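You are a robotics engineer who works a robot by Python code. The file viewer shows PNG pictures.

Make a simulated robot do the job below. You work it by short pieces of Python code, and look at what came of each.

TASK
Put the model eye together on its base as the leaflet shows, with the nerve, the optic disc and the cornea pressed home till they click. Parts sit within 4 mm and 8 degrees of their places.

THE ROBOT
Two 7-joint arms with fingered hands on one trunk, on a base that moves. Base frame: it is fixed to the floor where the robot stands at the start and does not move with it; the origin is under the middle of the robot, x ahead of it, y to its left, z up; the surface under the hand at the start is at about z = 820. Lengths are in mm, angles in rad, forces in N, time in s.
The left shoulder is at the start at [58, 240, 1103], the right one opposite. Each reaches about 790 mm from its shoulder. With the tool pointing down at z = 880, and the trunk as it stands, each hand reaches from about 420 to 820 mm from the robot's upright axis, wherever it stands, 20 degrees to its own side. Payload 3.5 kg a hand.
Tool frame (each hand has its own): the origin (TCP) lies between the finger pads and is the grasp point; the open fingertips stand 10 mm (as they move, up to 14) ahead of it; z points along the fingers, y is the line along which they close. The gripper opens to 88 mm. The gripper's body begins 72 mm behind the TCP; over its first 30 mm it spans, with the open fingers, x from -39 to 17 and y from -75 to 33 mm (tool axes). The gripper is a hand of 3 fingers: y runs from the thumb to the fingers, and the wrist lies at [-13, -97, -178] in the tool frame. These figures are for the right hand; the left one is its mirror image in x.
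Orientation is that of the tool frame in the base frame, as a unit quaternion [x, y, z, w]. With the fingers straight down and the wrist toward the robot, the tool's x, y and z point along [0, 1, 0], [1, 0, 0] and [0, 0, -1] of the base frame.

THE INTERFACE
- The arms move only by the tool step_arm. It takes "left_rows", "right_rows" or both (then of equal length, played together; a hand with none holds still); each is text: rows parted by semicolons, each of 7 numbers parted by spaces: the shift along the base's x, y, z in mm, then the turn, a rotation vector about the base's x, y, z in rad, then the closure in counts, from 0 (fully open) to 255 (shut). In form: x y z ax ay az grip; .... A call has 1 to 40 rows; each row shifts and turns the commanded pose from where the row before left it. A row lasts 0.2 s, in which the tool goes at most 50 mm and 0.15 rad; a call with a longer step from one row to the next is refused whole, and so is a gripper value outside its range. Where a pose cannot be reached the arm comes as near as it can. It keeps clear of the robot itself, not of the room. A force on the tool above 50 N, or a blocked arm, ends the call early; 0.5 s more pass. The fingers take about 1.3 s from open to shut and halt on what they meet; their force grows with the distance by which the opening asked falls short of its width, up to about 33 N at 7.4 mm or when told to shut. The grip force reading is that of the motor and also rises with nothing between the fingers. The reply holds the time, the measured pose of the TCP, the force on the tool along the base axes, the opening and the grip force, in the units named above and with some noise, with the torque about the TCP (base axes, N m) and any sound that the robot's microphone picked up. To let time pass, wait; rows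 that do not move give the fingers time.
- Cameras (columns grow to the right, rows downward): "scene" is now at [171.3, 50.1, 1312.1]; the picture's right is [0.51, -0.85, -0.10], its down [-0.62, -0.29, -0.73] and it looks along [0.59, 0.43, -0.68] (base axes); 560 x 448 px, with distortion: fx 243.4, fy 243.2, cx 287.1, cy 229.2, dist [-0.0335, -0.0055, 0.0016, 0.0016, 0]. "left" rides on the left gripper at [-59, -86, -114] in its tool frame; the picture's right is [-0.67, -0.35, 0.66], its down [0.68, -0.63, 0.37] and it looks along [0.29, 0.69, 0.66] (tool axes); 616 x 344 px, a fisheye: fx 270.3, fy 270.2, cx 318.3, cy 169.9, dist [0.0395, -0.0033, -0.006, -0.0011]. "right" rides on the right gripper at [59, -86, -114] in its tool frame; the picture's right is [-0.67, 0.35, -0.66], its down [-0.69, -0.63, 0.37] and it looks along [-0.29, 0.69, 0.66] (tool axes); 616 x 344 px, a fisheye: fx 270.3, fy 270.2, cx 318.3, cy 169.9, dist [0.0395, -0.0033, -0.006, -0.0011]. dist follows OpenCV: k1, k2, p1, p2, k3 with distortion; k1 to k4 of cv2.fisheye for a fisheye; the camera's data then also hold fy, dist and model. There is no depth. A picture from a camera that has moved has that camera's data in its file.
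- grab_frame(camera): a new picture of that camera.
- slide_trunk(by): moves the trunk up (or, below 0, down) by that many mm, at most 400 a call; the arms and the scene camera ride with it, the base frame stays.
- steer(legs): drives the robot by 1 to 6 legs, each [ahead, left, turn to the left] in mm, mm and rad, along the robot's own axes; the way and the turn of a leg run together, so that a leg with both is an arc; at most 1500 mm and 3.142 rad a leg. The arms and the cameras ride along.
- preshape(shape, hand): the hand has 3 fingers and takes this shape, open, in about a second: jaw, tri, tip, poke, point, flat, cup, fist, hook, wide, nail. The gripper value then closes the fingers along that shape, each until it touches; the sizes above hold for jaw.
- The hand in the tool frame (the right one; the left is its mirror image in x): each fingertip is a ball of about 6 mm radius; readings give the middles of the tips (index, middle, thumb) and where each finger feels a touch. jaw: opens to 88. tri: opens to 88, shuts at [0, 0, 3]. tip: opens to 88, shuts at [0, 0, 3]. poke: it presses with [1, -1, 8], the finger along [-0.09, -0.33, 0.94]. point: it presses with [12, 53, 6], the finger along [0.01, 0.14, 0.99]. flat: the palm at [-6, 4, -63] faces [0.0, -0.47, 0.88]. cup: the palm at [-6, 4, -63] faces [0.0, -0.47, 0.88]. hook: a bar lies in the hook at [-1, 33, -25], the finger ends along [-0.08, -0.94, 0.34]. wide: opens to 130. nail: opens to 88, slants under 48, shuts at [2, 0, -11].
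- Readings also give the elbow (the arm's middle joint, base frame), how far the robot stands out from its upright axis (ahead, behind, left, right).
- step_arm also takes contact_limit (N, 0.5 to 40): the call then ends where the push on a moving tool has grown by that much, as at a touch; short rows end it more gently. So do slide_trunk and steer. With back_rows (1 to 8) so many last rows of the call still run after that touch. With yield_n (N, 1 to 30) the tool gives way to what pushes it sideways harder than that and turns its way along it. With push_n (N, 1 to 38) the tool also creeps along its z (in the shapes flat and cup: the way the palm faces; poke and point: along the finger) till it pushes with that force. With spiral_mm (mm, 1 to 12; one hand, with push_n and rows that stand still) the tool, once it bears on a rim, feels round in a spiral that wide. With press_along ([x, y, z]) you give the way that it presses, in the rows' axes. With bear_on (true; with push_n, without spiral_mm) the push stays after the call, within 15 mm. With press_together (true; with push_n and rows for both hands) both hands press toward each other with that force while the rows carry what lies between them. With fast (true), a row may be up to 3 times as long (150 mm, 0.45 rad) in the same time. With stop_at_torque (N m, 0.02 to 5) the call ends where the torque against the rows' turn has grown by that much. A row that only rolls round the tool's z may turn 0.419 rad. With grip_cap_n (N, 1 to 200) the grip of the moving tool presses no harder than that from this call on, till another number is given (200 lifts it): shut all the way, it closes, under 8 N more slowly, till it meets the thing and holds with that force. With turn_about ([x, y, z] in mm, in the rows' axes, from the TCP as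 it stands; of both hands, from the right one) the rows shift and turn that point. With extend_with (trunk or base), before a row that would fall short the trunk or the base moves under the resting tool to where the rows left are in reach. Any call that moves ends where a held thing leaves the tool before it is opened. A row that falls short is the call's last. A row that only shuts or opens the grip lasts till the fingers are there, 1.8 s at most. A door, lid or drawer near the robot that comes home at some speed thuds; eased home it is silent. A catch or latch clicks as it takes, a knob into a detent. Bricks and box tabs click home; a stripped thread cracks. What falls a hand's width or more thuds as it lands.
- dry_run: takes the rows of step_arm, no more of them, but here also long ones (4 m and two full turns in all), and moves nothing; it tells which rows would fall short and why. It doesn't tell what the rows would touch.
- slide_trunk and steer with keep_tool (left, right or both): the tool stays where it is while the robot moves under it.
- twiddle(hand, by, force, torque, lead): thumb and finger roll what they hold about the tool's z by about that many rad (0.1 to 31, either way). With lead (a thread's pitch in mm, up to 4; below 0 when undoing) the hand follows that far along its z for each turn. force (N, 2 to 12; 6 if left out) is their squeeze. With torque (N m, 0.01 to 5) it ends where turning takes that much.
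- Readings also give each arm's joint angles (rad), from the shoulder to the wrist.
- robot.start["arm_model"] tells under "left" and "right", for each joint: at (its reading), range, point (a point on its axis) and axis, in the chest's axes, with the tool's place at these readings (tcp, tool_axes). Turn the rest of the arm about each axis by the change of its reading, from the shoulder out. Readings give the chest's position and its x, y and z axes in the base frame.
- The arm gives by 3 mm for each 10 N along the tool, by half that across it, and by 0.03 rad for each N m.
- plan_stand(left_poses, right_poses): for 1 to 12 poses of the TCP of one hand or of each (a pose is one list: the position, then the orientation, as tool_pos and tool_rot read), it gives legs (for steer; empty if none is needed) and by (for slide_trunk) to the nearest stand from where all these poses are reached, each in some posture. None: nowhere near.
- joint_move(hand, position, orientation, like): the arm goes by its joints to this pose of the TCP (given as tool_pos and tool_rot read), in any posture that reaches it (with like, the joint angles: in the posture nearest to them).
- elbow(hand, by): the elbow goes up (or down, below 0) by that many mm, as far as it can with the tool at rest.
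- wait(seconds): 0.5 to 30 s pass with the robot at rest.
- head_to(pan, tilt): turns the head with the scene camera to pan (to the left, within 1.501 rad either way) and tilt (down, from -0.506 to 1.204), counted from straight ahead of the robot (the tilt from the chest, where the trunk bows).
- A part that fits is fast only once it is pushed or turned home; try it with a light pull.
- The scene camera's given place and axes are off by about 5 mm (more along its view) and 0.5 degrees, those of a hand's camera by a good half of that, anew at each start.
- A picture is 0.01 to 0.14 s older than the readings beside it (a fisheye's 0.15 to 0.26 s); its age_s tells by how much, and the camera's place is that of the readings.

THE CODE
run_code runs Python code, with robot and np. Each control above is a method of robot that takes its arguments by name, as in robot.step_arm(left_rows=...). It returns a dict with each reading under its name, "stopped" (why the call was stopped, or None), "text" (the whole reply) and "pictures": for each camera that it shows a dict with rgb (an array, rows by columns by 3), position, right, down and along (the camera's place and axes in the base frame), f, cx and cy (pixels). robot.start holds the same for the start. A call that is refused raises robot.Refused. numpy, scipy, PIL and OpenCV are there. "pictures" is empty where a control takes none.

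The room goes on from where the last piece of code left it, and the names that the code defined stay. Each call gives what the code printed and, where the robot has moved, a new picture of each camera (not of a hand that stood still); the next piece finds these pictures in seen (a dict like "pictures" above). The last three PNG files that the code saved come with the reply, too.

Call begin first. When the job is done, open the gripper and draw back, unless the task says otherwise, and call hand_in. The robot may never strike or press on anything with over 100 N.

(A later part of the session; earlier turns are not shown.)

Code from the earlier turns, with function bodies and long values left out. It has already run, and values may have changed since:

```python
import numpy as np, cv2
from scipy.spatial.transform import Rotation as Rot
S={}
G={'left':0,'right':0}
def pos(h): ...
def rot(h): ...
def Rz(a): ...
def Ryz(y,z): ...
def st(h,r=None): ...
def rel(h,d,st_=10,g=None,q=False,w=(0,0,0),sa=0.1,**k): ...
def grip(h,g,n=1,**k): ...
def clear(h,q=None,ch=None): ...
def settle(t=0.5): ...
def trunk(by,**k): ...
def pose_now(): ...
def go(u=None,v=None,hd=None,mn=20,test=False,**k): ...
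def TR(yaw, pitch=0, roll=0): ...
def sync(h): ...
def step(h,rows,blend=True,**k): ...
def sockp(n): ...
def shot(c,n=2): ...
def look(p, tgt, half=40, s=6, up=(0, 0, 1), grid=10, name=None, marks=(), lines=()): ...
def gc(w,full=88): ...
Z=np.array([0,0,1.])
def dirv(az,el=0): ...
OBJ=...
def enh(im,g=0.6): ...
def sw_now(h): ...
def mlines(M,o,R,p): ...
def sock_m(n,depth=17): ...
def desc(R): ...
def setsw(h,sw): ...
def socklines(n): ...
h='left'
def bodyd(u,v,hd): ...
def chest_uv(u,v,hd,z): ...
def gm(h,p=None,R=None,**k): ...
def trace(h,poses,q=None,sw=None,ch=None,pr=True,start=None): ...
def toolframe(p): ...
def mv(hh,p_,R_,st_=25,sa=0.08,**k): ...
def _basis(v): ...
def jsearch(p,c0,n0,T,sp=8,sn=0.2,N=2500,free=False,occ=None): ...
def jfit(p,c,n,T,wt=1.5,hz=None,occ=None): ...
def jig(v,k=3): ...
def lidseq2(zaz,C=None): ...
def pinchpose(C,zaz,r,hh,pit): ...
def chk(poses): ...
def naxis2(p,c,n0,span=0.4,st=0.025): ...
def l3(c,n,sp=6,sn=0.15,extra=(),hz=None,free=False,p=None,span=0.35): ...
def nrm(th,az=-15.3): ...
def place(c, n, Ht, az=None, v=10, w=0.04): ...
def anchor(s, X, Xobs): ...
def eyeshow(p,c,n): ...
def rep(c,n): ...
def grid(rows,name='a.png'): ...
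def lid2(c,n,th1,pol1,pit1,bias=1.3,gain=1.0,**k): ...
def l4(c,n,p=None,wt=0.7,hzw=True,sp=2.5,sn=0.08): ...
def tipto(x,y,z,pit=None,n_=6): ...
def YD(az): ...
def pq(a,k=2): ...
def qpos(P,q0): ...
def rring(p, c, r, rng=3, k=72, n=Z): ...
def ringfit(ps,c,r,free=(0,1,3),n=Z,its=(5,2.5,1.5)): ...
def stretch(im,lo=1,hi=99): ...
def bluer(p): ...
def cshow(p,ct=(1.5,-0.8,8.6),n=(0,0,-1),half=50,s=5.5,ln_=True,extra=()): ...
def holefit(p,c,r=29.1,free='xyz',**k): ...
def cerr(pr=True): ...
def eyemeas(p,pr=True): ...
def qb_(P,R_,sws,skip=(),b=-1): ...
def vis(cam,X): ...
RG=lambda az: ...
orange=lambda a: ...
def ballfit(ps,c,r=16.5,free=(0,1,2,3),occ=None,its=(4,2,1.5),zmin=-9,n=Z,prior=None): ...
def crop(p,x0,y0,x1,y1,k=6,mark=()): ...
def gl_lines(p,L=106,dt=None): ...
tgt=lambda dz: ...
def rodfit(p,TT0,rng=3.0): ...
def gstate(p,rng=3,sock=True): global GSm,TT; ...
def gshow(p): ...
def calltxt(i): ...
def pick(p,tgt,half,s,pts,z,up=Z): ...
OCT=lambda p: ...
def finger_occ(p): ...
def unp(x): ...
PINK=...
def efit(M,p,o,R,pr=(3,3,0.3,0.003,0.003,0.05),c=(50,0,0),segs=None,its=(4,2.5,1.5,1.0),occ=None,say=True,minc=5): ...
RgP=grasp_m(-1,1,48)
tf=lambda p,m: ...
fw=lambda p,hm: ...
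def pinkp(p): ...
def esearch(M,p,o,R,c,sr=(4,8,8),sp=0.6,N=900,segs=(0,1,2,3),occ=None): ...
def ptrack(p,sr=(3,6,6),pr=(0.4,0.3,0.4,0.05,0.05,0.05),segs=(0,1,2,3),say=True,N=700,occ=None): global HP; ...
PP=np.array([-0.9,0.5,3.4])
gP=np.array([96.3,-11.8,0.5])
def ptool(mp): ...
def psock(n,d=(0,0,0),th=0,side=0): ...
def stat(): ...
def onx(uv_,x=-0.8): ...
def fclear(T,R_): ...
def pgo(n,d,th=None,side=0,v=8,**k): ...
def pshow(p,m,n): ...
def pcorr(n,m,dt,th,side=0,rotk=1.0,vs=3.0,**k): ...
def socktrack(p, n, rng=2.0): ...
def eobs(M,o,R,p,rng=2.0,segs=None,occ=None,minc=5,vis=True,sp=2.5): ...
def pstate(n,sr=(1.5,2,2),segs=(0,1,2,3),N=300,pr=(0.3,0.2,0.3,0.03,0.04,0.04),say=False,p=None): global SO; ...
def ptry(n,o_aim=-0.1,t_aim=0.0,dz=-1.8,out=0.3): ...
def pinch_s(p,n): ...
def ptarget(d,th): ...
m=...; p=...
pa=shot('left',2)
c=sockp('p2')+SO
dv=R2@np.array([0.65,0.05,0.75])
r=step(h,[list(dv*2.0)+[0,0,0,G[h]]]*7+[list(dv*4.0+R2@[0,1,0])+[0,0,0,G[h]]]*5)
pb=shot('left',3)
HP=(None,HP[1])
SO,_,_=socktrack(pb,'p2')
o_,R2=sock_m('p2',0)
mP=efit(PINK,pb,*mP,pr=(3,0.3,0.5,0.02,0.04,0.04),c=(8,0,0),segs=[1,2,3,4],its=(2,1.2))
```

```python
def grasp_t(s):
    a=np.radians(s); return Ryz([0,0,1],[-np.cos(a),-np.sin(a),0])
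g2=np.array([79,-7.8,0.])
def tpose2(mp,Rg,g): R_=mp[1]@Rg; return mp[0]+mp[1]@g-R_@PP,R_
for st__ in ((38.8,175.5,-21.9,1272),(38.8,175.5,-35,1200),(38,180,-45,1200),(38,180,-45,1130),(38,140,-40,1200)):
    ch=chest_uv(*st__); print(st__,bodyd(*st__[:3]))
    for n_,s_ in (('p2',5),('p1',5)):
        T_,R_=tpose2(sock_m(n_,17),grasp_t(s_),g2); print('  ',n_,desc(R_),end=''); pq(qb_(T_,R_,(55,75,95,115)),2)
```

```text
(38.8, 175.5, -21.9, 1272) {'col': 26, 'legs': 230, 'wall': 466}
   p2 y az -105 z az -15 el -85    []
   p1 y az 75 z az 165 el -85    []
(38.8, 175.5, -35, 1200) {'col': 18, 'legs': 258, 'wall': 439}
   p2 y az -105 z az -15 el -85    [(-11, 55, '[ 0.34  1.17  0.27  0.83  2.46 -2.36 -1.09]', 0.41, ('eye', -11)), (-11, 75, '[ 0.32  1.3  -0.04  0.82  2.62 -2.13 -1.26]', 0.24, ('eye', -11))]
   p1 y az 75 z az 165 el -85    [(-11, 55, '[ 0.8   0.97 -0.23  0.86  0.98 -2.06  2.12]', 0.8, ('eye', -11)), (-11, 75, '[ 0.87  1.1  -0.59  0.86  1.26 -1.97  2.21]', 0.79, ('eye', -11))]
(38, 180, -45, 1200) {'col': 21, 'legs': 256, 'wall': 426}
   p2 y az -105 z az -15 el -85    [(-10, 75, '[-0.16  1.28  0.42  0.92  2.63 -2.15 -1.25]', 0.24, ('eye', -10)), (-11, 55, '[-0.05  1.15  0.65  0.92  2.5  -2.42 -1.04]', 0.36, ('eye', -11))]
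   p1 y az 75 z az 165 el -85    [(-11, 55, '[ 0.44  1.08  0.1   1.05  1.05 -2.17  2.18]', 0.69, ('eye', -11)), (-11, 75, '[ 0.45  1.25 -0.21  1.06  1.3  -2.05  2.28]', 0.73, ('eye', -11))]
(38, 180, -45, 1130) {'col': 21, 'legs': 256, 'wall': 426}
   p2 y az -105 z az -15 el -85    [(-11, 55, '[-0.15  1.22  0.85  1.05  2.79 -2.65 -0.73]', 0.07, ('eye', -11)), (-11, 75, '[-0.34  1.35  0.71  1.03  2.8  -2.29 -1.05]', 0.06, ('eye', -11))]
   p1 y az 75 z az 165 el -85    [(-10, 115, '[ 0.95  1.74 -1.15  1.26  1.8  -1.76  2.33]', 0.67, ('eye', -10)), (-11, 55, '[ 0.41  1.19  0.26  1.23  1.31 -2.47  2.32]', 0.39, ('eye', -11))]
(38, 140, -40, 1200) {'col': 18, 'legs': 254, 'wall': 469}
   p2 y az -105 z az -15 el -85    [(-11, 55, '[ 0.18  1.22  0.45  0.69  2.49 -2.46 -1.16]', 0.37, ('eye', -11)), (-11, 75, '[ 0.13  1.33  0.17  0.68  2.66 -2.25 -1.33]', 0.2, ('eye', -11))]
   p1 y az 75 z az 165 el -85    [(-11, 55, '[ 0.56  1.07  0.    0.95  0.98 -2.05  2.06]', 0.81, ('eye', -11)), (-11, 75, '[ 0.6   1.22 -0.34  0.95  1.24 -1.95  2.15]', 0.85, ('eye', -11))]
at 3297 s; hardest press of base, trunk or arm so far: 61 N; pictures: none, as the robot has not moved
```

```python
OBJ['eye']=([663,559.3],60,962); OBJ['eye2']=([663,559.3],52,982); OBJ['eye3']=([663,559.3],38,1000); OBJ['eye4']=([663,559.3],24,1013)
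g2=np.array([80,-8.0,0.])
for st__ in ((38.8,175.5,-21.9,1200),(38,175.5,-32,1200),(36,175.5,-38,1230),(36,175.5,-38,1170)):
    ch=chest_uv(*st__); print(st__,bodyd(*st__[:3]))
    for n_,s_ in (('p2',12),('p1',12)):
        T_,R_=tpose2(sock_m(n_,17),grasp_t(s_),g2); a=qb_(T_,R_,(55,70,90)); print('  ',n_,desc(R_))
        for o in a[:3]: print('       ',o[1],o[2],o[3],{k:v for k,v in clear(h,o[2],ch).items() if v<60})
```

```text
(38.8, 175.5, -21.9, 1200) {'col': 26, 'legs': 230, 'wall': 466}
   p2 y az -105 z az -15 el -78
        55 [ 0.74  1.05 -0.13  0.73  2.36 -2.16 -1.3 ] 0.5 {'eye': 38, 'm90': 41, 'gland': 57, 'eye2': 25, 'eye3': 22, 'eye4': 29}
        70 [ 0.77  1.14 -0.4   0.73  2.52 -2.02 -1.39] 0.34 {'eye': 38, 'm90': 41, 'gland': 57, 'eye2': 25, 'eye3': 24, 'eye4': 31}
        90 [ 0.87  1.24 -0.8   0.74  2.76 -1.85 -1.53] 0.11 {'eye': 38, 'm90': 42, 'gland': 57, 'eye2': 25, 'eye3': 22, 'eye4': 29}
   p1 y az 75 z az 165 el -78
(38, 175.5, -32, 1200) {'col': 20, 'legs': 250, 'wall': 444}
   p2 y az -105 z az -15 el -78
        55 [ 0.33  1.14  0.25  0.92  2.4  -2.21 -1.21] 0.46 {'eye': 37, 'm90': 40, 'gland': 57, 'eye2': 24, 'eye3': 23, 'eye4': 30}
        70 [ 0.31  1.25  0.03  0.91  2.53 -2.03 -1.34] 0.33 {'eye': 37, 'm90': 39, 'gland': 56, 'eye2': 24, 'eye3': 23, 'eye4': 30}
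        90 [ 0.35  1.4  -0.31  0.92  2.74 -1.83 -1.51] 0.13 {'eye': 39, 'm90': 43, 'gland': 58, 'eye2': 25, 'eye3': 22, 'eye4': 29}
   p1 y az 75 z az 165 el -78
        90 [ 1.19  0.94 -1.08  0.44  1.43 -1.82  2.  ] 0.4 {'bwall': 19, 'eye': 37, 'm270': 40, 'eye2': 24, 'eye3': 22, 'eye4': 30}
        55 [ 1.1   0.85 -0.42  0.43  0.89 -1.92  1.93] 0.39 {'bwall': 18, 'eye': 41, 'm270': 45, 'eye2': 28, 'eye3': 25, 'eye4': 31}
        70 [ 1.13  0.89 -0.7   0.43  1.12 -1.88  1.97] 0.4 {'bwall': 18, 'eye': 39, 'm270': 42, 'eye2': 26, 'eye3': 24, 'eye4': 32}
(36, 175.5, -38, 1230) {'col': 21, 'legs': 263, 'wall': 436}
   p2 y az -105 z az -15 el -78
        55 [ 0.16  1.12  0.39  0.86  2.35 -2.17 -1.31] 0.52 {'eye': 40, 'm90': 43, 'gland': 58, 'eye2': 27, 'eye3': 25, 'eye4': 32}
        70 [ 0.12  1.22  0.18  0.86  2.49 -2.   -1.43] 0.38 {'eye': 39, 'm90': 42, 'gland': 58, 'eye2': 25, 'eye3': 23, 'eye4': 30}
        90 [ 0.11  1.36 -0.14  0.86  2.71 -1.81 -1.58] 0.16 {'eye': 37, 'm90': 40, 'gland': 57, 'eye2': 24, 'eye3': 23, 'eye4': 31}
   p1 y az 75 z az 165 el -78
        55 [ 0.94  0.91 -0.33  0.43  0.84 -1.85  1.92] 0.4 {'bwall': 18, 'eye': 40, 'm270': 43, 'eye2': 26, 'eye3': 23, 'eye4': 30}
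        70 [ 0.96  0.96 -0.6   0.44  1.08 -1.82  1.96] 0.4 {'bwall': 19, 'eye': 37, 'm270': 41, 'eye2': 24, 'eye3': 21, 'eye4': 28}
        90 [ 1.02  1.01 -0.98  0.45  1.38 -1.75  1.99] 0.41 {'bwall': 20, 'eye': 36, 'm270': 38, 'eye2': 23, 'eye3': 22, 'eye4': 29}
(36, 175.5, -38, 1170) {'col': 21, 'legs': 263, 'wall': 436}
   p2 y az -105 z az -15 el -78
        55 [ 0.07  1.18  0.56  1.04  2.52 -2.32 -1.08] 0.34 {'eye': 38, 'm90': 41, 'gland': 57, 'eye2': 25, 'eye3': 22, 'eye4': 29}
        70 [-0.02  1.3   0.4   1.03  2.6  -2.11 -1.24] 0.26 {'eye': 40, 'm90': 43, 'gland': 58, 'eye2': 27, 'eye3': 24, 'eye4': 31}
        90 [-0.11  1.46  0.17  1.03  2.78 -1.87 -1.45] 0.08 {'eye': 39, 'm90': 42, 'gland': 58, 'eye2': 25, 'eye3': 23, 'eye4': 30}
   p1 y az 75 z az 165 el -78
        55 [ 0.82  1.05 -0.18  0.84  1.09 -2.26  2.12] 0.61 {'bwall': 19, 'eye': 37, 'm270': 41, 'eye2': 24, 'eye3': 21, 'eye4': 28}
        70 [ 0.86  1.15 -0.45  0.84  1.31 -2.18  2.18] 0.68 {'bwall': 18, 'eye': 35, 'm270': 39, 'eye2': 22, 'eye3': 20, 'eye4': 27}
        90 [ 0.99  1.26 -0.87  0.85  1.55 -2.04  2.21] 0.79 {'bwall': 18, 'eye': 37, 'm270': 41, 'eye2': 24, 'eye3': 22, 'eye4': 29}
at 3297 s; hardest press of base, trunk or arm so far: 61 N; pictures: none, as the robot has not moved
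```

```python
OBJ['pk2']=(list(sockp('p2')[:2]-5*dirv(164.7)[:2]),12,946)
mv(h,pos(h)+[-25,-10,50],rot(h),st_=12); gm(h,np.array([560,520,1140.]),TR(-15)); stat()
go(u=36,hd=-36,mn=15); sync(h); stat(); print(pos(h))
trunk(1190-S['chest position'][2]); sync(h); stat(); print(pos(h),pose_now())
T2,R2g=tpose2(sock_m('p2',17),grasp_t(12),g2)
for sw in (60,70): trace(h,[(np.array([585,520,1070.]),TR(-75)),(T2-R2g[:,2]*70,R2g),(T2,R2g)],sw=sw)
```

```text
left p=[ 548.2  542.9 1028.6] F=[ 0.8  0.4 -0.7] T=[-0.03  0.02 -0.02] open=4.7 ff=0.1
[ 0.91  1.66 -1.37  2.1   0.6  -1.17  1.5 ]
err 1.1 mm 0.3 deg q [ 1.18  1.82 -1.25  1.86  1.8  -0.88  0.62] sw 107 ('eye4', 227) left p=[ 560.1  519.3 1139.2] F=[ 0.4 -0.3  0. ] T=[-0.01 -0.02  0.02] open=4.7 ff=0.1
   sw 107 [('eye4', 227), ('ledge', 230)]
way [ 38.82 175.49 -36.  ] {'col': 18}
way [ 36.   175.49 -36.  ] {'col': 18}
at [ 38.91 175.47 -36.15]
   sw 107 [('bwall', 209), ('leaf', 236)]
[ 626.8  372.6 1139.4]
trunk None [10.9, 180.1, 1190.2] [0.0852, -0.0432, 0.9954] [-265.0, 190.0]
   sw 109 [('eye3', 172), ('eye4', 172)]
[ 627.3  372.7 1053.8] [ 39.01 175.46 -36.15]
    [ 0.01  1.35  0.58  1.39  2.53 -2.08 -0.29] (0.33, 5) ('ledge', 57) e 0.000
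    [ 0.04  1.28  0.5   1.11  2.65 -2.32 -0.99] (0.21, 5) ('ledge', 55) e 0.000
    [ 0.13  1.2   0.37  0.99  2.48 -2.18 -1.21] (0.21, 5) ('eye3', 23) e 0.001
    [-0.1   1.45  0.54  1.39  2.58 -1.92 -0.41] (0.29, 5) ('ledge', 62) e 0.002
    [-0.02  1.36  0.41  1.1   2.7  -2.17 -1.11] (0.17, 5) ('ledge', 58) e 0.002
    [ 0.1   1.27  0.24  0.98  2.55 -2.05 -1.3 ] (0.17, 5) ('eye3', 23) e 0.002
at 3306 s; hardest press of base, trunk or arm so far: 61 N; pictures: scene, right, left
```

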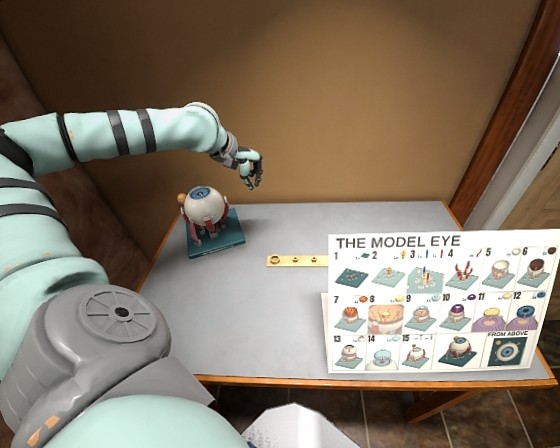

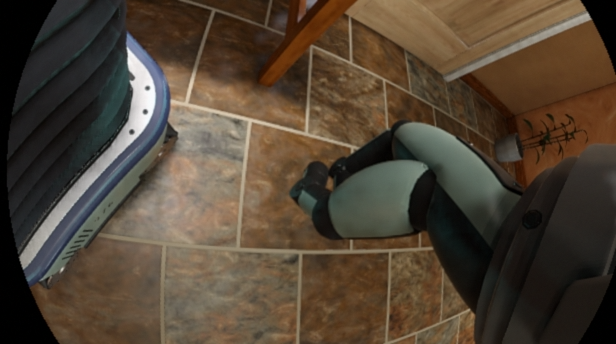

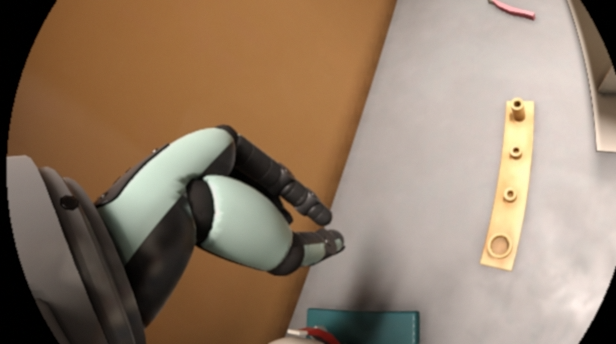

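```python
grip(h,gc(27),grip_cap_n=200)
setsw(h,75); sync(h); stat()
gm(h,np.array([590,470,1060.]),TR(-60)); stat()
if sw_now(h)>64: setsw(h,58); sync(h)
gm(h,np.array([578,560,1010.]),Rz(15)@R2g); stat()
gm(h,T2-R2g[:,2]*45,R2g); stat(); settle()
p=shot('left',3); HP=(None,HP[1]); SO,k_,md=socktrack(p,'p2',3.0); print(SO,k_,md); o_,R2=sock_m('p2',0)
def sfitP(ps,n,m0=None,pr=(0.5,0.3,0.5,0.02,0.03,0.03),segs=(1,2,3,4)):
    o_,R2=sock_m(n,0); p=ps[-1] if isinstance(ps,list) else ps
    m=esearch(PINK,p,o_+SO-17*Z,R2,(8,0,0),sr=(1,2,2),sp=0.4,segs=(1,2,3),N=500) if m0 is None else m0
    m=efit(PINK,ps,o_+SO-17*Z+(R2-m[1])@[8,0,0],m[1],pr=pr,c=(8,0,0),segs=list(segs),its=(2,1.2,0.9)); print('  foot',R2.T@(m[0]-o_-SO),'tilt',np.degrees(Rot.from_matrix(R2.T@m[1]).as_rotvec())); return m
mP=sfitP(p,'p2'); c=o_+SO; T0,Rt=toolframe(p); print('grip point in tool',Rt.T@(mP[0]+mP[1]@g2-T0))
grid([[enh(look(p,c+6*Z,22,8.3,lines=[L+SO for L in socklines('p2')]),0.8),enh(look(p,c+45*Z,65,2.81),0.8),enh(look(p,c+45*Z,65,2.81,lines=mlines(PINK,*mP,p)),0.8)]])
```

```text
left p=[ 626.6  372.8 1052.6] F=[ 1.   0.  -0.1] T=[0.02 0.   0.01] open=25.4 ff=0.2
elbow -130 None sw 75 [ 0.2   1.44  0.17  1.88  1.75 -1.47  0.75] ('ledge', 86)
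   sw 75 [('ledge', 86), ('corb', 110)]
err 0.7 mm 0.2 deg q [-0.07  1.33  0.6   1.66  2.27 -1.76 -0.03] sw 63 ('ledge', 49) left p=[ 589.7  469.5 1060.3] F=[0.1 0.4 0.2] T=[0.01 0.   0.02] open=25.6 ff=0.0
   sw 63 [('ledge', 49), ('corb', 72)]
err 1.7 mm 0.3 deg q [-0.09  1.2   0.7   1.39  2.48 -2.13 -0.72] sw 55 ('ledge', 37) left p=[ 578.4  558.5 1009.4] F=[ 0.7  0.2 -0.8] T=[ 0.03 -0.01  0.  ] open=25.6 ff=0.1
   sw 55 [('ledge', 37), ('corb', 56)]
err 2.4 mm 0.2 deg q [ 0.06  1.23  0.53  1.12  2.6  -2.34 -0.99] sw 57 ('ledge', 56) left p=[586.3 581.1 970.3] F=[-0.7  1.1  0.3] T=[-0.03 -0.04 -0.03] open=25.6 ff=0.0
   sw 57 [('ledge', 56), ('eye3', 64)]
[-0.59  0.52  0.  ] 41 0.24168576246539006
efit n 96 med 0.30 shift [ 0.33 -0.23 -0.07] rot [-1.75 -0.05  0.24]
  foot [-16.66  -0.44   0.03] tilt [-1.33  0.68  1.6 ]
grip point in tool [-1.97  0.14 47.59]
at 3318 s; hardest press of base, trunk or arm so far: 61 N; pictures: scene, left, a.png
```

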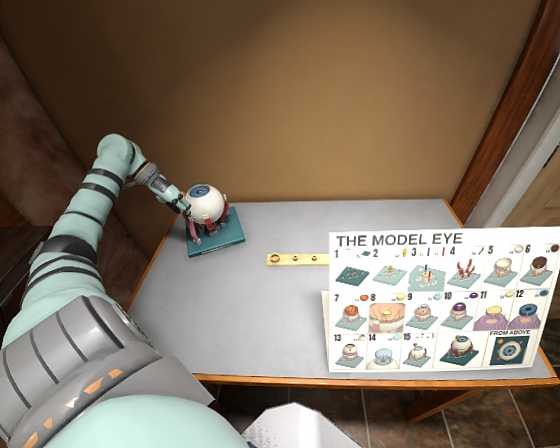

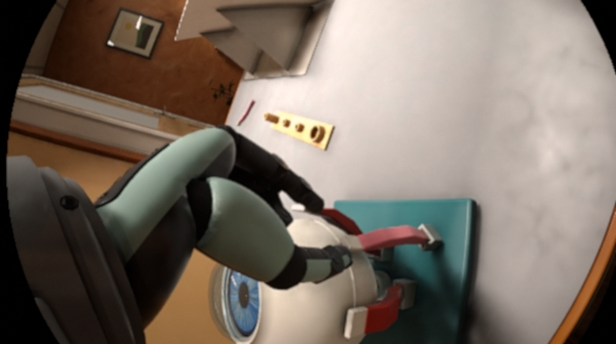

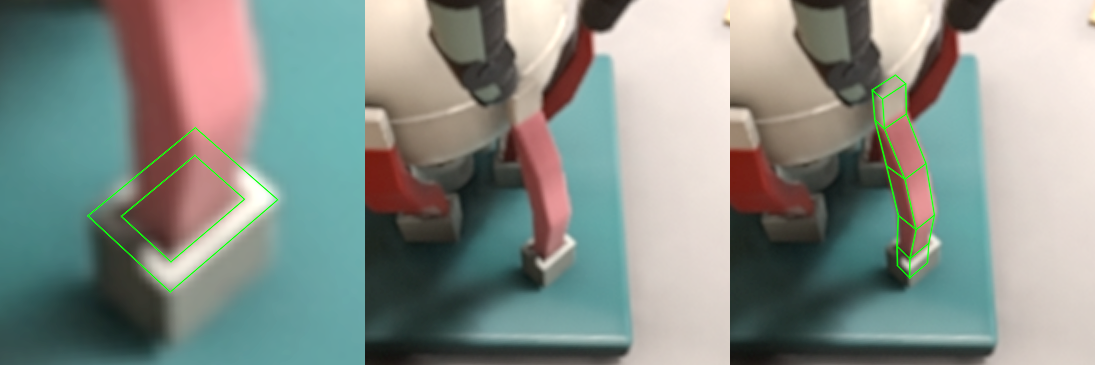

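```python
def anch(p,n):
    global SO
    SO,k_,md=socktrack(p,n,2.5); q=dict(p); q['position']=p['position']-SO; return q,SO.copy()
qb0,so0=anch(pb,'p2'); qp,so1=anch(p,'p2'); SO=np.zeros(3); mP=sfitP([qb0,qp],'p2',m0=(None,R2),pr=(1.0,0.3,0.5,0.02,0.04,0.04)); SO=so1
G2=mP[0]+mP[1]@g2; print(G2,Rt.T@(G2+SO-T0))
grid([[enh(look(q,o_+45*Z,65,4.2,lines=mlines(PINK,*mP,q)),0.8) for q in (qb0,qp)]])
```

```text
efit n 189 med 0.27 shift [-0.35 -0.33  0.4 ] rot [-1.33  0.41  0.68]
  foot [-17.35  -0.42   0.46] tilt [-1.33  0.41  0.68]
[596.69 577.23 922.39] [-0.91  0.91 48.62]
at 3318 s; hardest press of base, trunk or arm so far: 61 N; pictures: a.png
```

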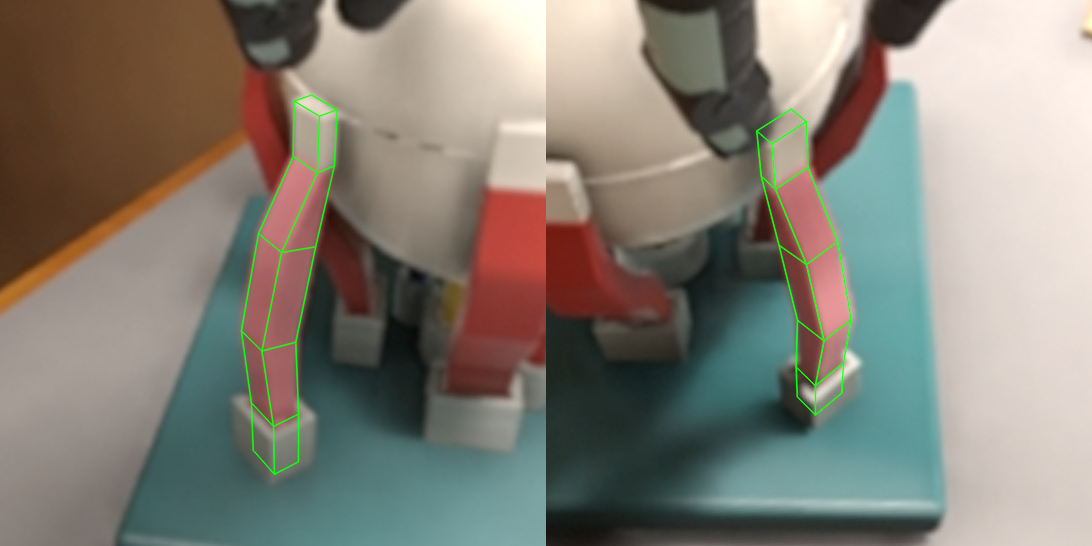

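```python
PP2=np.array([-0.7,0.3,3.2])
d=G2+SO-(T0+Rt@PP2); rel(h,d-Rt[:,2]*20,st_=6,q=True); r=rel(h,Rt[:,2]*20,st_=3,contact_limit=3.5); settle(); stat(); print(S['left_mean force'],S['left_fingertips'])
for i in range(2):
    p=shot('left',3); SO,k_,md=socktrack(p,'p2',2.5); T0,Rt=toolframe(p); e=G2+SO-(T0+Rt@PP2); print(SO,'err in tool',Rt.T@e)
    if np.linalg.norm(e)<0.8: break
    rel(h,e,st_=2,q=True); settle()
grid([[enh(look(p,o_+55*Z,65,4.2),0.8),enh(look(p,o_+55*Z,65,4.2,lines=mlines(PINK,mP[0]+SO,mP[1],p),marks=[G2+SO]),0.8)]])
```

```text
left p=[597.3 577.4 925.7] F=[ 0.2 -0.4 -0.2] T=[0.05 0.   0.02] open=25.6 ff=0.1
   sw 49 [('eye3', 25), ('eye2', 27)]
[0.12, 0.04, 0.16] [[0.0, 19.1, 4.1], [7.1, -2.9, -40.5], [0.2, -20.1, 2.4]]
[-0.95 -0.61  0.  ] err in tool [-0.52  0.17 -0.38]
at 3322 s; hardest press of base, trunk or arm so far: 61 N; pictures: scene, left, a.png
```

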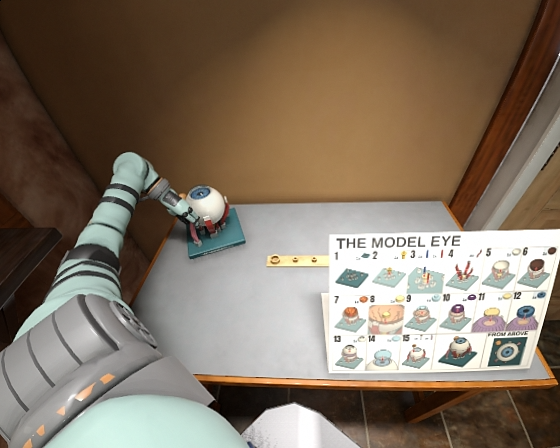

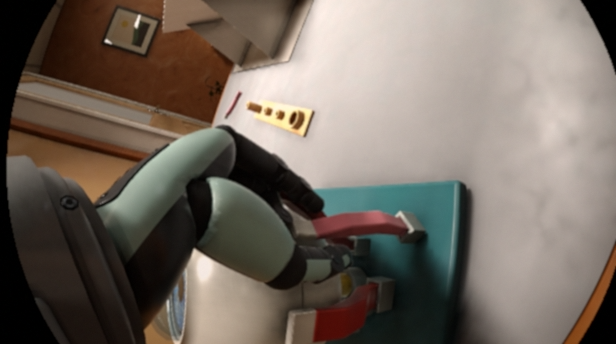

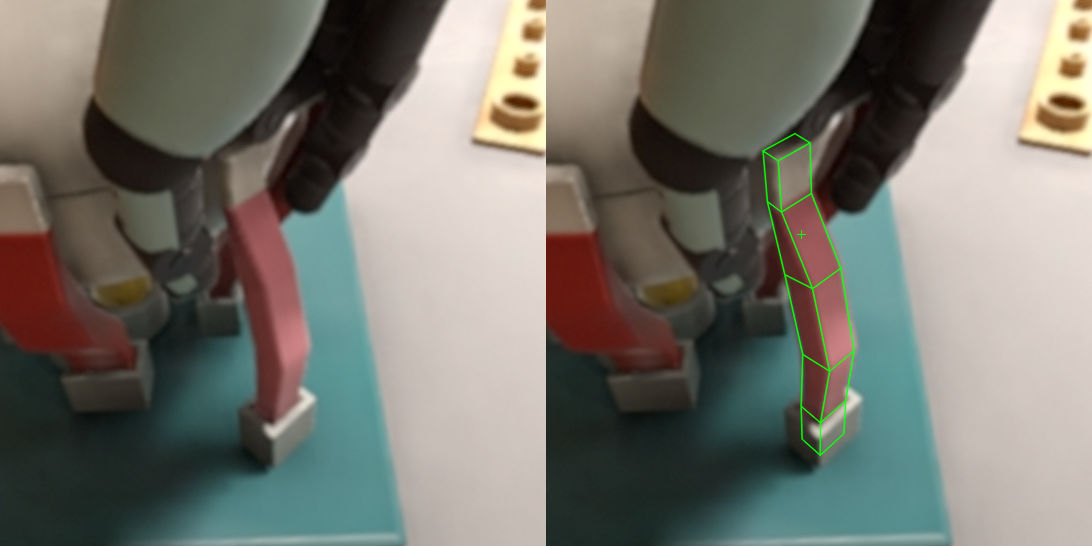

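```python
rel(h,e*0.7,q=True); grip(h,gc(15)); grip(h,255,n=2,grip_cap_n=3); grip(h,255,n=2,grip_cap_n=5.5); settle(); print(S['left_touch'],S['left_fingertips'],S['left_opening'],S['left_mean force'])
p=shot('left',2); gP1=gP.copy(); PP1=PP.copy(); RgP1=RgP.copy()
gP=g2.copy(); PP=PP2.copy(); RgP=grasp_t(12); HP=tf(p,(mP[0]+SO,mP[1]))
m=ptrack(p,sr=(2,2,2),segs=(1,2),pr=(0.7,0.7,0.4,0.03,0.03,0.03)); ims=[enh(look(p,o_+55*Z,65,4.2,lines=mlines(PINK,*m,p)),0.8)]
r=step(h,[[0,0,2.5,0,0,0,255]]*10,contact_limit=3.5); st(h,r); settle(); print(S['left_touch'],S['left_opening'],S['left_mean force'])
p=shot('left',2); m=ptrack(p,sr=(3,4,4),segs=(0,1,2),pr=(0.7,0.7,0.4,0.03,0.04,0.04)); ims.append(enh(look(p,o_+55*Z,65,4.2,lines=mlines(PINK,*m,p)),0.8)); grid([ims])
```

```text
left p=[596.5 577.2 926. ] F=[-0.8  0.3  0.3] T=[-0.02  0.02  0.01] open=12.5 ff=6.9
left p=[596.5 577.3 926. ] F=[0.5 0.5 1.5] T=[-0.01  0.01 -0.05] open=13.6 ff=3.1
left p=[597.8 575.9 925.8] F=[ 0.5 -0.6  1.5] T=[ 0.   -0.02  0.04] open=7.9 ff=5.5
[[-1.3, 4.8, 3.2], None, [-0.3, -6.7, 2.4]] [[-1.3, 9.0, 3.1], [6.4, -1.8, -48.2], [0.2, -12.4, 1.8]] 8.4 [0.31, -0.53, 1.22]
  track sc 1.99 n 59 med 0.20 rot vs grasp [-2.54  1.3   0.33] pinch [80.47 -7.14  0.47] foot [-23.99   1.36  80.55]
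left p=[594.9 576.1 941. ] F=[-0.6  0.1  0. ] T=[-0.01  0.02  0.03] open=4.5 ff=4.0 STOP:stopped in row 8 (left hand): the held thing left the tool; the commanded pose is now the measured one
[None, None, [2.6, -5.1, 3.7]] 0.0 [-0.97, 0.06, 0.6]
  track sc 1.50 n 58 med 0.40 rot vs grasp [-3.42  0.83  0.85] pinch [80.08 -7.22  0.17] foot [-23.29   0.89  80.36]
at 3329 s; hardest press of base, trunk or arm so far: 61 N; pictures: scene, left, a.png
```

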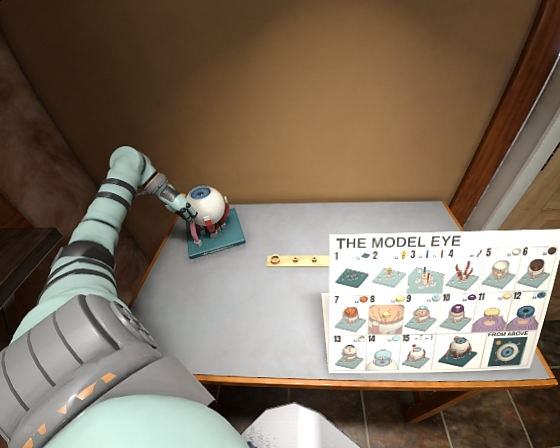

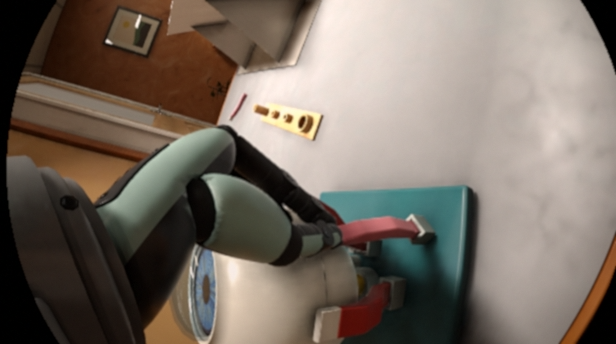

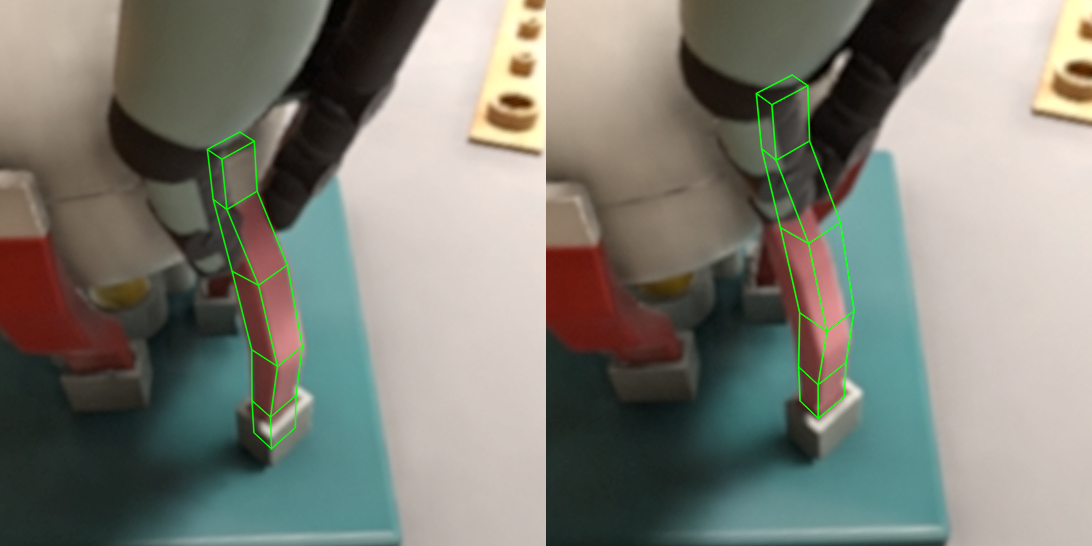

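```python
sync(h); rel(h,R2@[0,6,0],st_=2); grip(h,gc(27),grip_cap_n=200); rel(h,R2@[14,2,0],st_=4,q=True); settle()
p=shot('left',3); HP=(None,HP[1]); qp2,so2=anch(p,'p2'); SO=np.zeros(3); mP2=sfitP([qp2],'p2',m0=mP,pr=(1.0,0.3,0.5,0.02,0.04,0.04),segs=(1,2,3)); SO=so2; print(SO)
grid([[enh(look(qp2,o_+45*Z,65,4.2),0.8),enh(look(qp2,o_+45*Z,65,4.2,lines=mlines(PINK,*mP2,qp2)),0.8)]])
```

```text
left p=[590.1 579.1 940.1] F=[-0.4  1.  -0.3] T=[ 0.01 -0.02 -0.01] open=0.0 ff=5.2
left p=[590.1 579.1 940. ] F=[ 0.3  0.  -1.1] T=[-0.05  0.02  0.  ] open=27.6 ff=0.1
efit n 78 med 0.21 shift [ 0.89 -0.18 -0.06] rot [-0.45  0.59 -1.39]
  foot [-16.11  -0.07   0.08] tilt [-1.79  0.98 -0.72]
[-1.    0.47  0.  ]
at 3333 s; hardest press of base, trunk or arm so far: 61 N; pictures: scene, left, a.png
```

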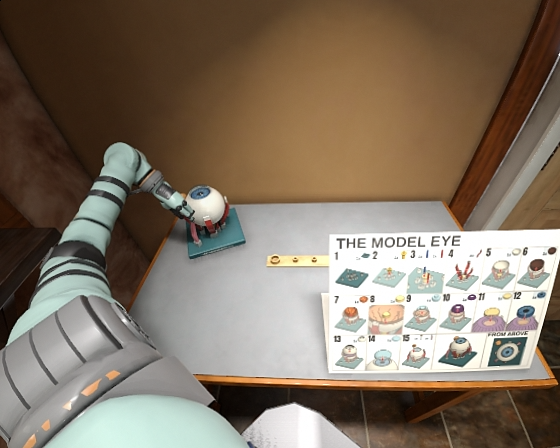

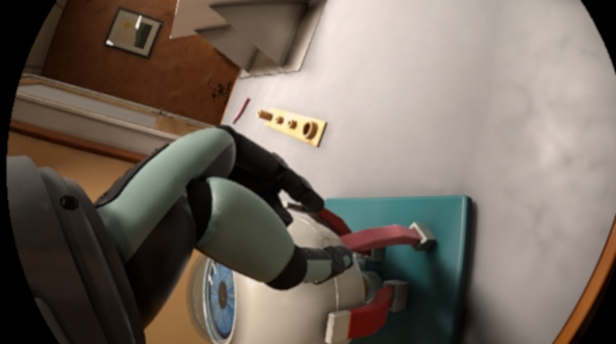

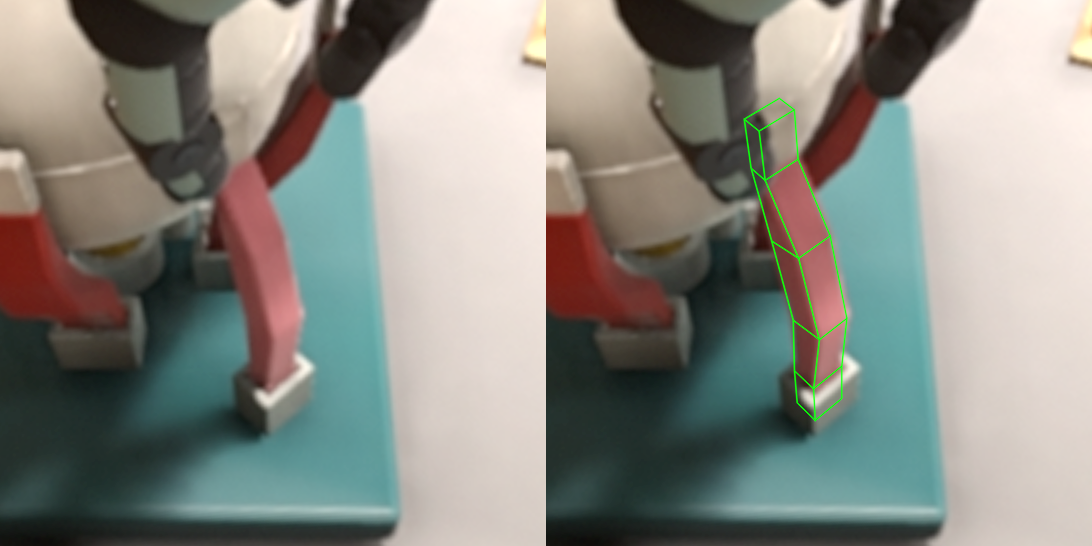

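```python
g2=np.array([65,-3.3,0.]); mP=(mP[0],Rot.from_rotvec(R2[:,2]*np.radians(-1.0)).as_matrix()@mP[1]); PP2=np.array([-0.6,-0.6,3.0])
G2=mP[0]+mP[1]@g2; grip(h,gc(22)); settle(); p=shot('left',2); SO,_,_=socktrack(p,'p2',2.5); T0,Rt=toolframe(p); d=G2+SO-(T0+Rt@PP2); print(d)
rel(h,d-Rt[:,2]*22,st_=5,q=True); r=rel(h,Rt[:,2]*22,st_=3,contact_limit=3.5); settle(); stat(); print(S['left_mean force'],S['left_fingertips'],S['left_touch'])
for i in range(3):
    p=shot('left',3); qq,so=anch(p,'p2'); SO=np.zeros(3); mq=sfitP([qq],'p2',m0=mP,pr=(0.3,0.2,0.4,0.01,0.02,0.02),segs=(1,2,3)); SO=so; G2=mq[0]+mq[1]@g2
    T0,Rt=toolframe(p); e=G2+SO-(T0+Rt@PP2); print(SO,'err in tool',Rt.T@e)
    if np.linalg.norm(e)<0.8: break
    rel(h,e,st_=2,q=True); settle()
grid([[enh(look(p,o_+55*Z,65,4.2),0.8),enh(look(p,o_+55*Z,65,4.2,lines=mlines(PINK,mq[0]+SO,mq[1],p),marks=[G2+SO]),0.8)]])
```

```text
left p=[589.  580.4 954.3] F=[-0.9  0.3 -0.1] T=[ 0.01 -0.02 -0.02] open=21.8 ff=0.1
[  3.85  -1.96 -44.02]
left p=[591.1 577.2 911. ] F=[-1.  -1.2 -0.6] T=[0.02 0.   0.  ] open=22.4 ff=0.0
   sw 50 [('eye2', 19), ('eye3', 22)]
[-0.07, -0.22, 0.45] [[-0.3, 17.4, 2.7], [7.3, -2.6, -39.7], [-0.2, -18.2, 2.3]] [None, None, [2.6, -5.1, 3.7]]
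efit n 69 med 0.19 shift [ 0.06 -0.1  -0.17] rot [-0.33  0.2  -0.8 ]
  foot [-16.94   0.05  -0.08] tilt [-1.66  0.61 -1.12]
[-0.47 -0.93  0.  ] err in tool [ 1.18 -0.78  0.72]
efit n 76 med 0.21 shift [ 0.05 -0.13 -0.24] rot [-0.49 -0.09 -1.04]
  foot [-16.95   0.06  -0.19] tilt [-1.82  0.32 -1.36]
[-0.49 -0.76  0.  ] err in tool [ 0.56 -0.05  0.48]
at 3341 s; hardest press of base, trunk or arm so far: 61 N; pictures: scene, left, a.png
```

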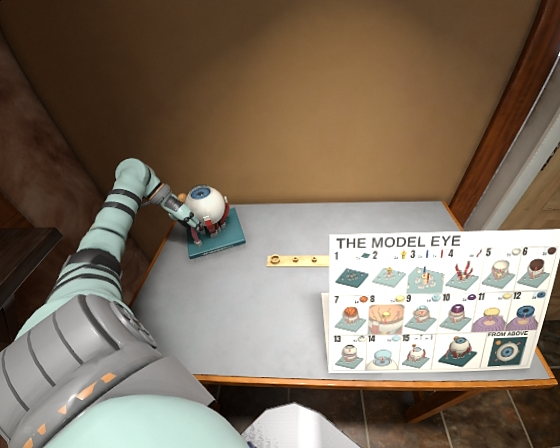

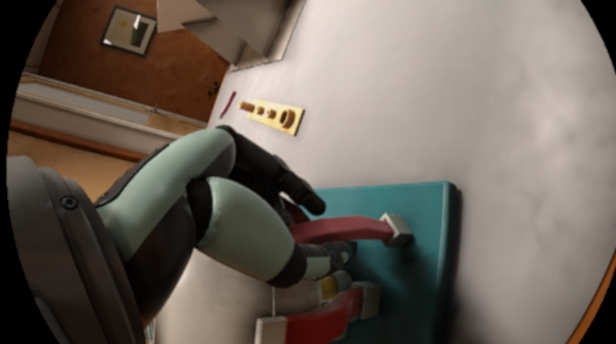

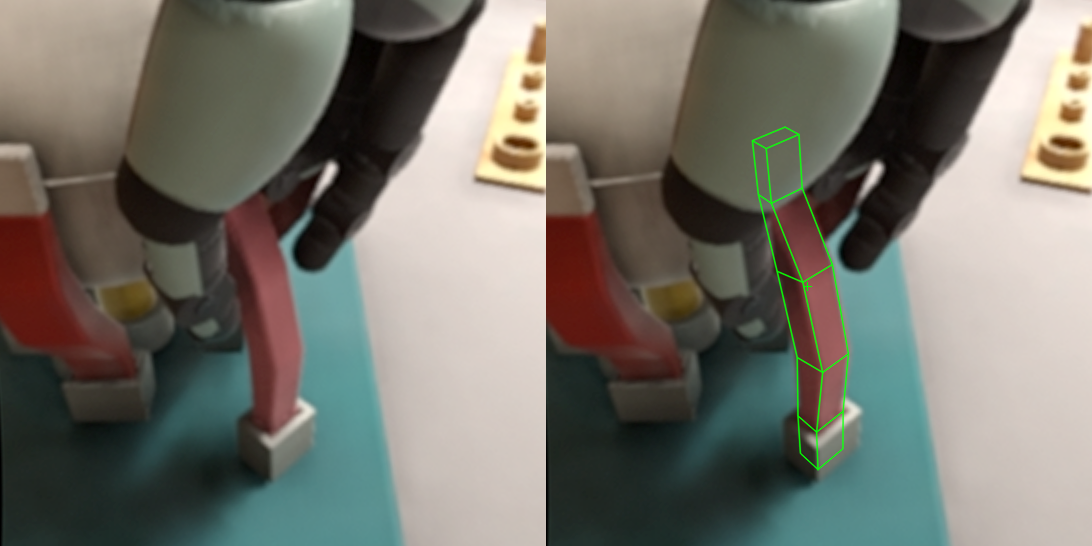

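```python
rel(h,e*0.8,q=True); grip(h,255,n=2,grip_cap_n=3); grip(h,255,n=2,grip_cap_n=4.5); settle(); print(S['left_touch'],S['left_fingertips'],S['left_opening'],S['left_mean force'])
p=shot('left',2); gP=g2.copy(); PP=PP2.copy(); HP=tf(p,(mq[0]+SO,mq[1]))
m=ptrack(p,sr=(2,2,2),segs=(1,2),pr=(0.7,0.7,0.4,0.03,0.03,0.03)); ims=[enh(look(p,o_+35*Z,50,5.5,lines=mlines(PINK,*m,p)),0.8)]
r=step(h,[[0,0,1.5,0,0,0,255]]*4); st(h,r); settle(); print(S['left_touch'],S['left_fingertips'],S['left_opening'],S['left_mean force'])
p=shot('left',2); m=ptrack(p,sr=(2,2,2),segs=(1,2),pr=(2,0.7,0.4,0.03,0.04,0.04)); ims.append(enh(look(p,o_+35*Z,50,5.5,lines=mlines(PINK,*m,p)),0.8)); grid([ims]); print(R2.T@(m[0]-o_-SO))
```

```text
left p=[593.1 576.9 911.1] F=[-1.2  0.   1.7] T=[ 0.   -0.06  0.  ] open=5.9 ff=2.4
left p=[593.1 576.9 911.1] F=[-0.6  0.6  0.4] T=[-0.02  0.01 -0.05] open=5.7 ff=3.1
[[-1.3, 3.1, 3.5], [12.8, 4.6, -27.2], [-0.2, -8.4, 3.3]] [[-1.0, 8.3, 3.9], [6.9, -3.2, -43.6], [-0.7, -13.0, 3.0]] 5.7 [-0.96, -0.05, 0.6]
  track sc 1.81 n 53 med 0.21 rot vs grasp [-3.44  1.3  -1.28] pinch [65.31 -2.46  0.25] foot [-18.02   0.44  65.98]
left p=[593.9 576.5 917. ] F=[0.  0.4 0.4] T=[ 0.04  0.   -0.02] open=5.8 ff=3.4
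[[-0.4, 3.7, 4.7], [12.8, 6.0, -28.1], [-1.5, -8.2, 3.4]] [[-1.0, 8.3, 3.9], [6.5, -1.6, -44.6], [-1.1, -12.7, 3.1]] 5.9 [-0.75, 0.85, -0.08]
  track sc 1.75 n 53 med 0.20 rot vs grasp [-3.37  1.63 -0.88] pinch [66.56 -2.59  0.23] foot [-17.99   0.88  67.28]
[-12.58  -1.63   1.28]
at 3347 s; hardest press of base, trunk or arm so far: 61 N; pictures: scene, left, a.png
```

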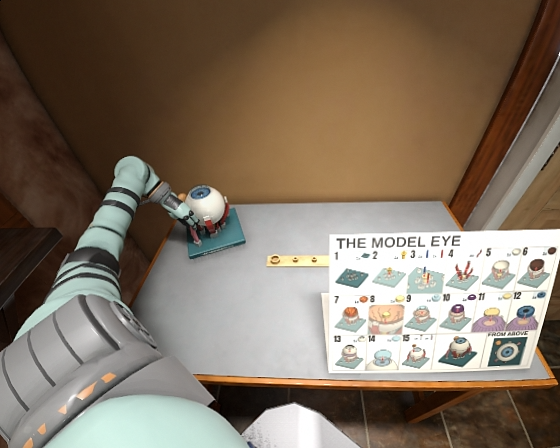

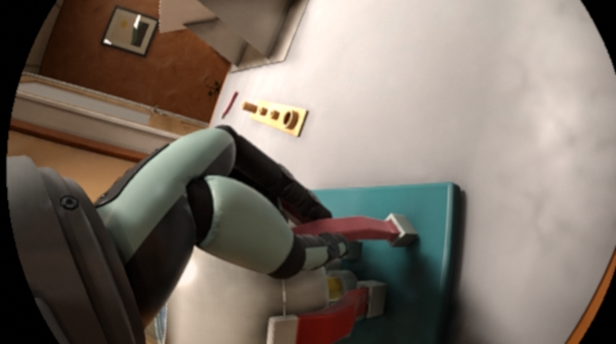

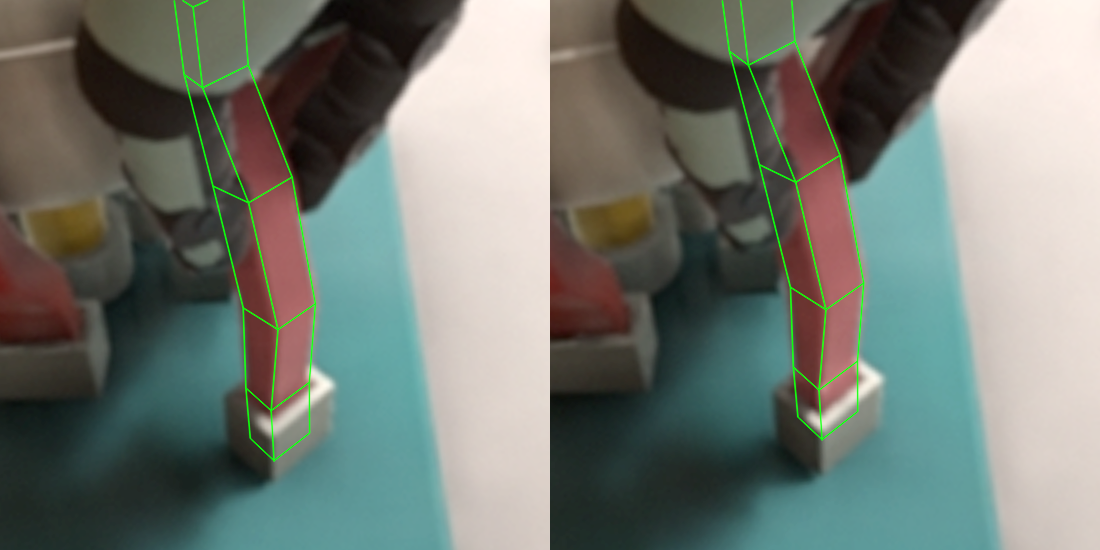

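```python
r=step(h,[list(R2@[2,0.25,0])+[0,0,0,255]]*9); st(h,r); settle(); print(S['left_touch'],S['left_fingertips'],S['left_opening'],S['left_mean force'])
p=shot('left',2); m=ptrack(p,sr=(3,3,5),segs=(0,1,2),pr=(1.5,0.7,0.4,0.03,0.04,0.04)); print(R2.T@(m[0]-o_-SO),np.degrees(Rot.from_matrix(R2.T@m[1]).as_rotvec()))
grid([[enh(look(p,o_+35*Z,50,5.5),0.8),enh(look(p,o_+35*Z,50,5.5,lines=mlines(PINK,*m,p)),0.8)]])
```

```text
left p=[591.2 578.8 934.1] F=[0.  0.7 0.7] T=[0.02 0.01 0.02] open=5.9 ff=3.0
[[-0.4, 4.1, 3.9], None, [0.0, -8.1, 2.2]] [[-1.0, 8.3, 3.9], [6.5, -1.6, -44.6], [0.3, -12.9, 2.5]] 5.9 [0.14, -0.01, -0.21]
  track sc 2.02 n 82 med 0.20 rot vs grasp [-3.53  1.27 -1.55] pinch [66.42 -2.44  0.27] foot [-18.56   0.4   66.98]
[ 4.52  1.78 -0.1 ] [-3.56  1.21 -1.66]
at 3350 s; hardest press of base, trunk or arm so far: 61 N; pictures: scene, left, a.png
```

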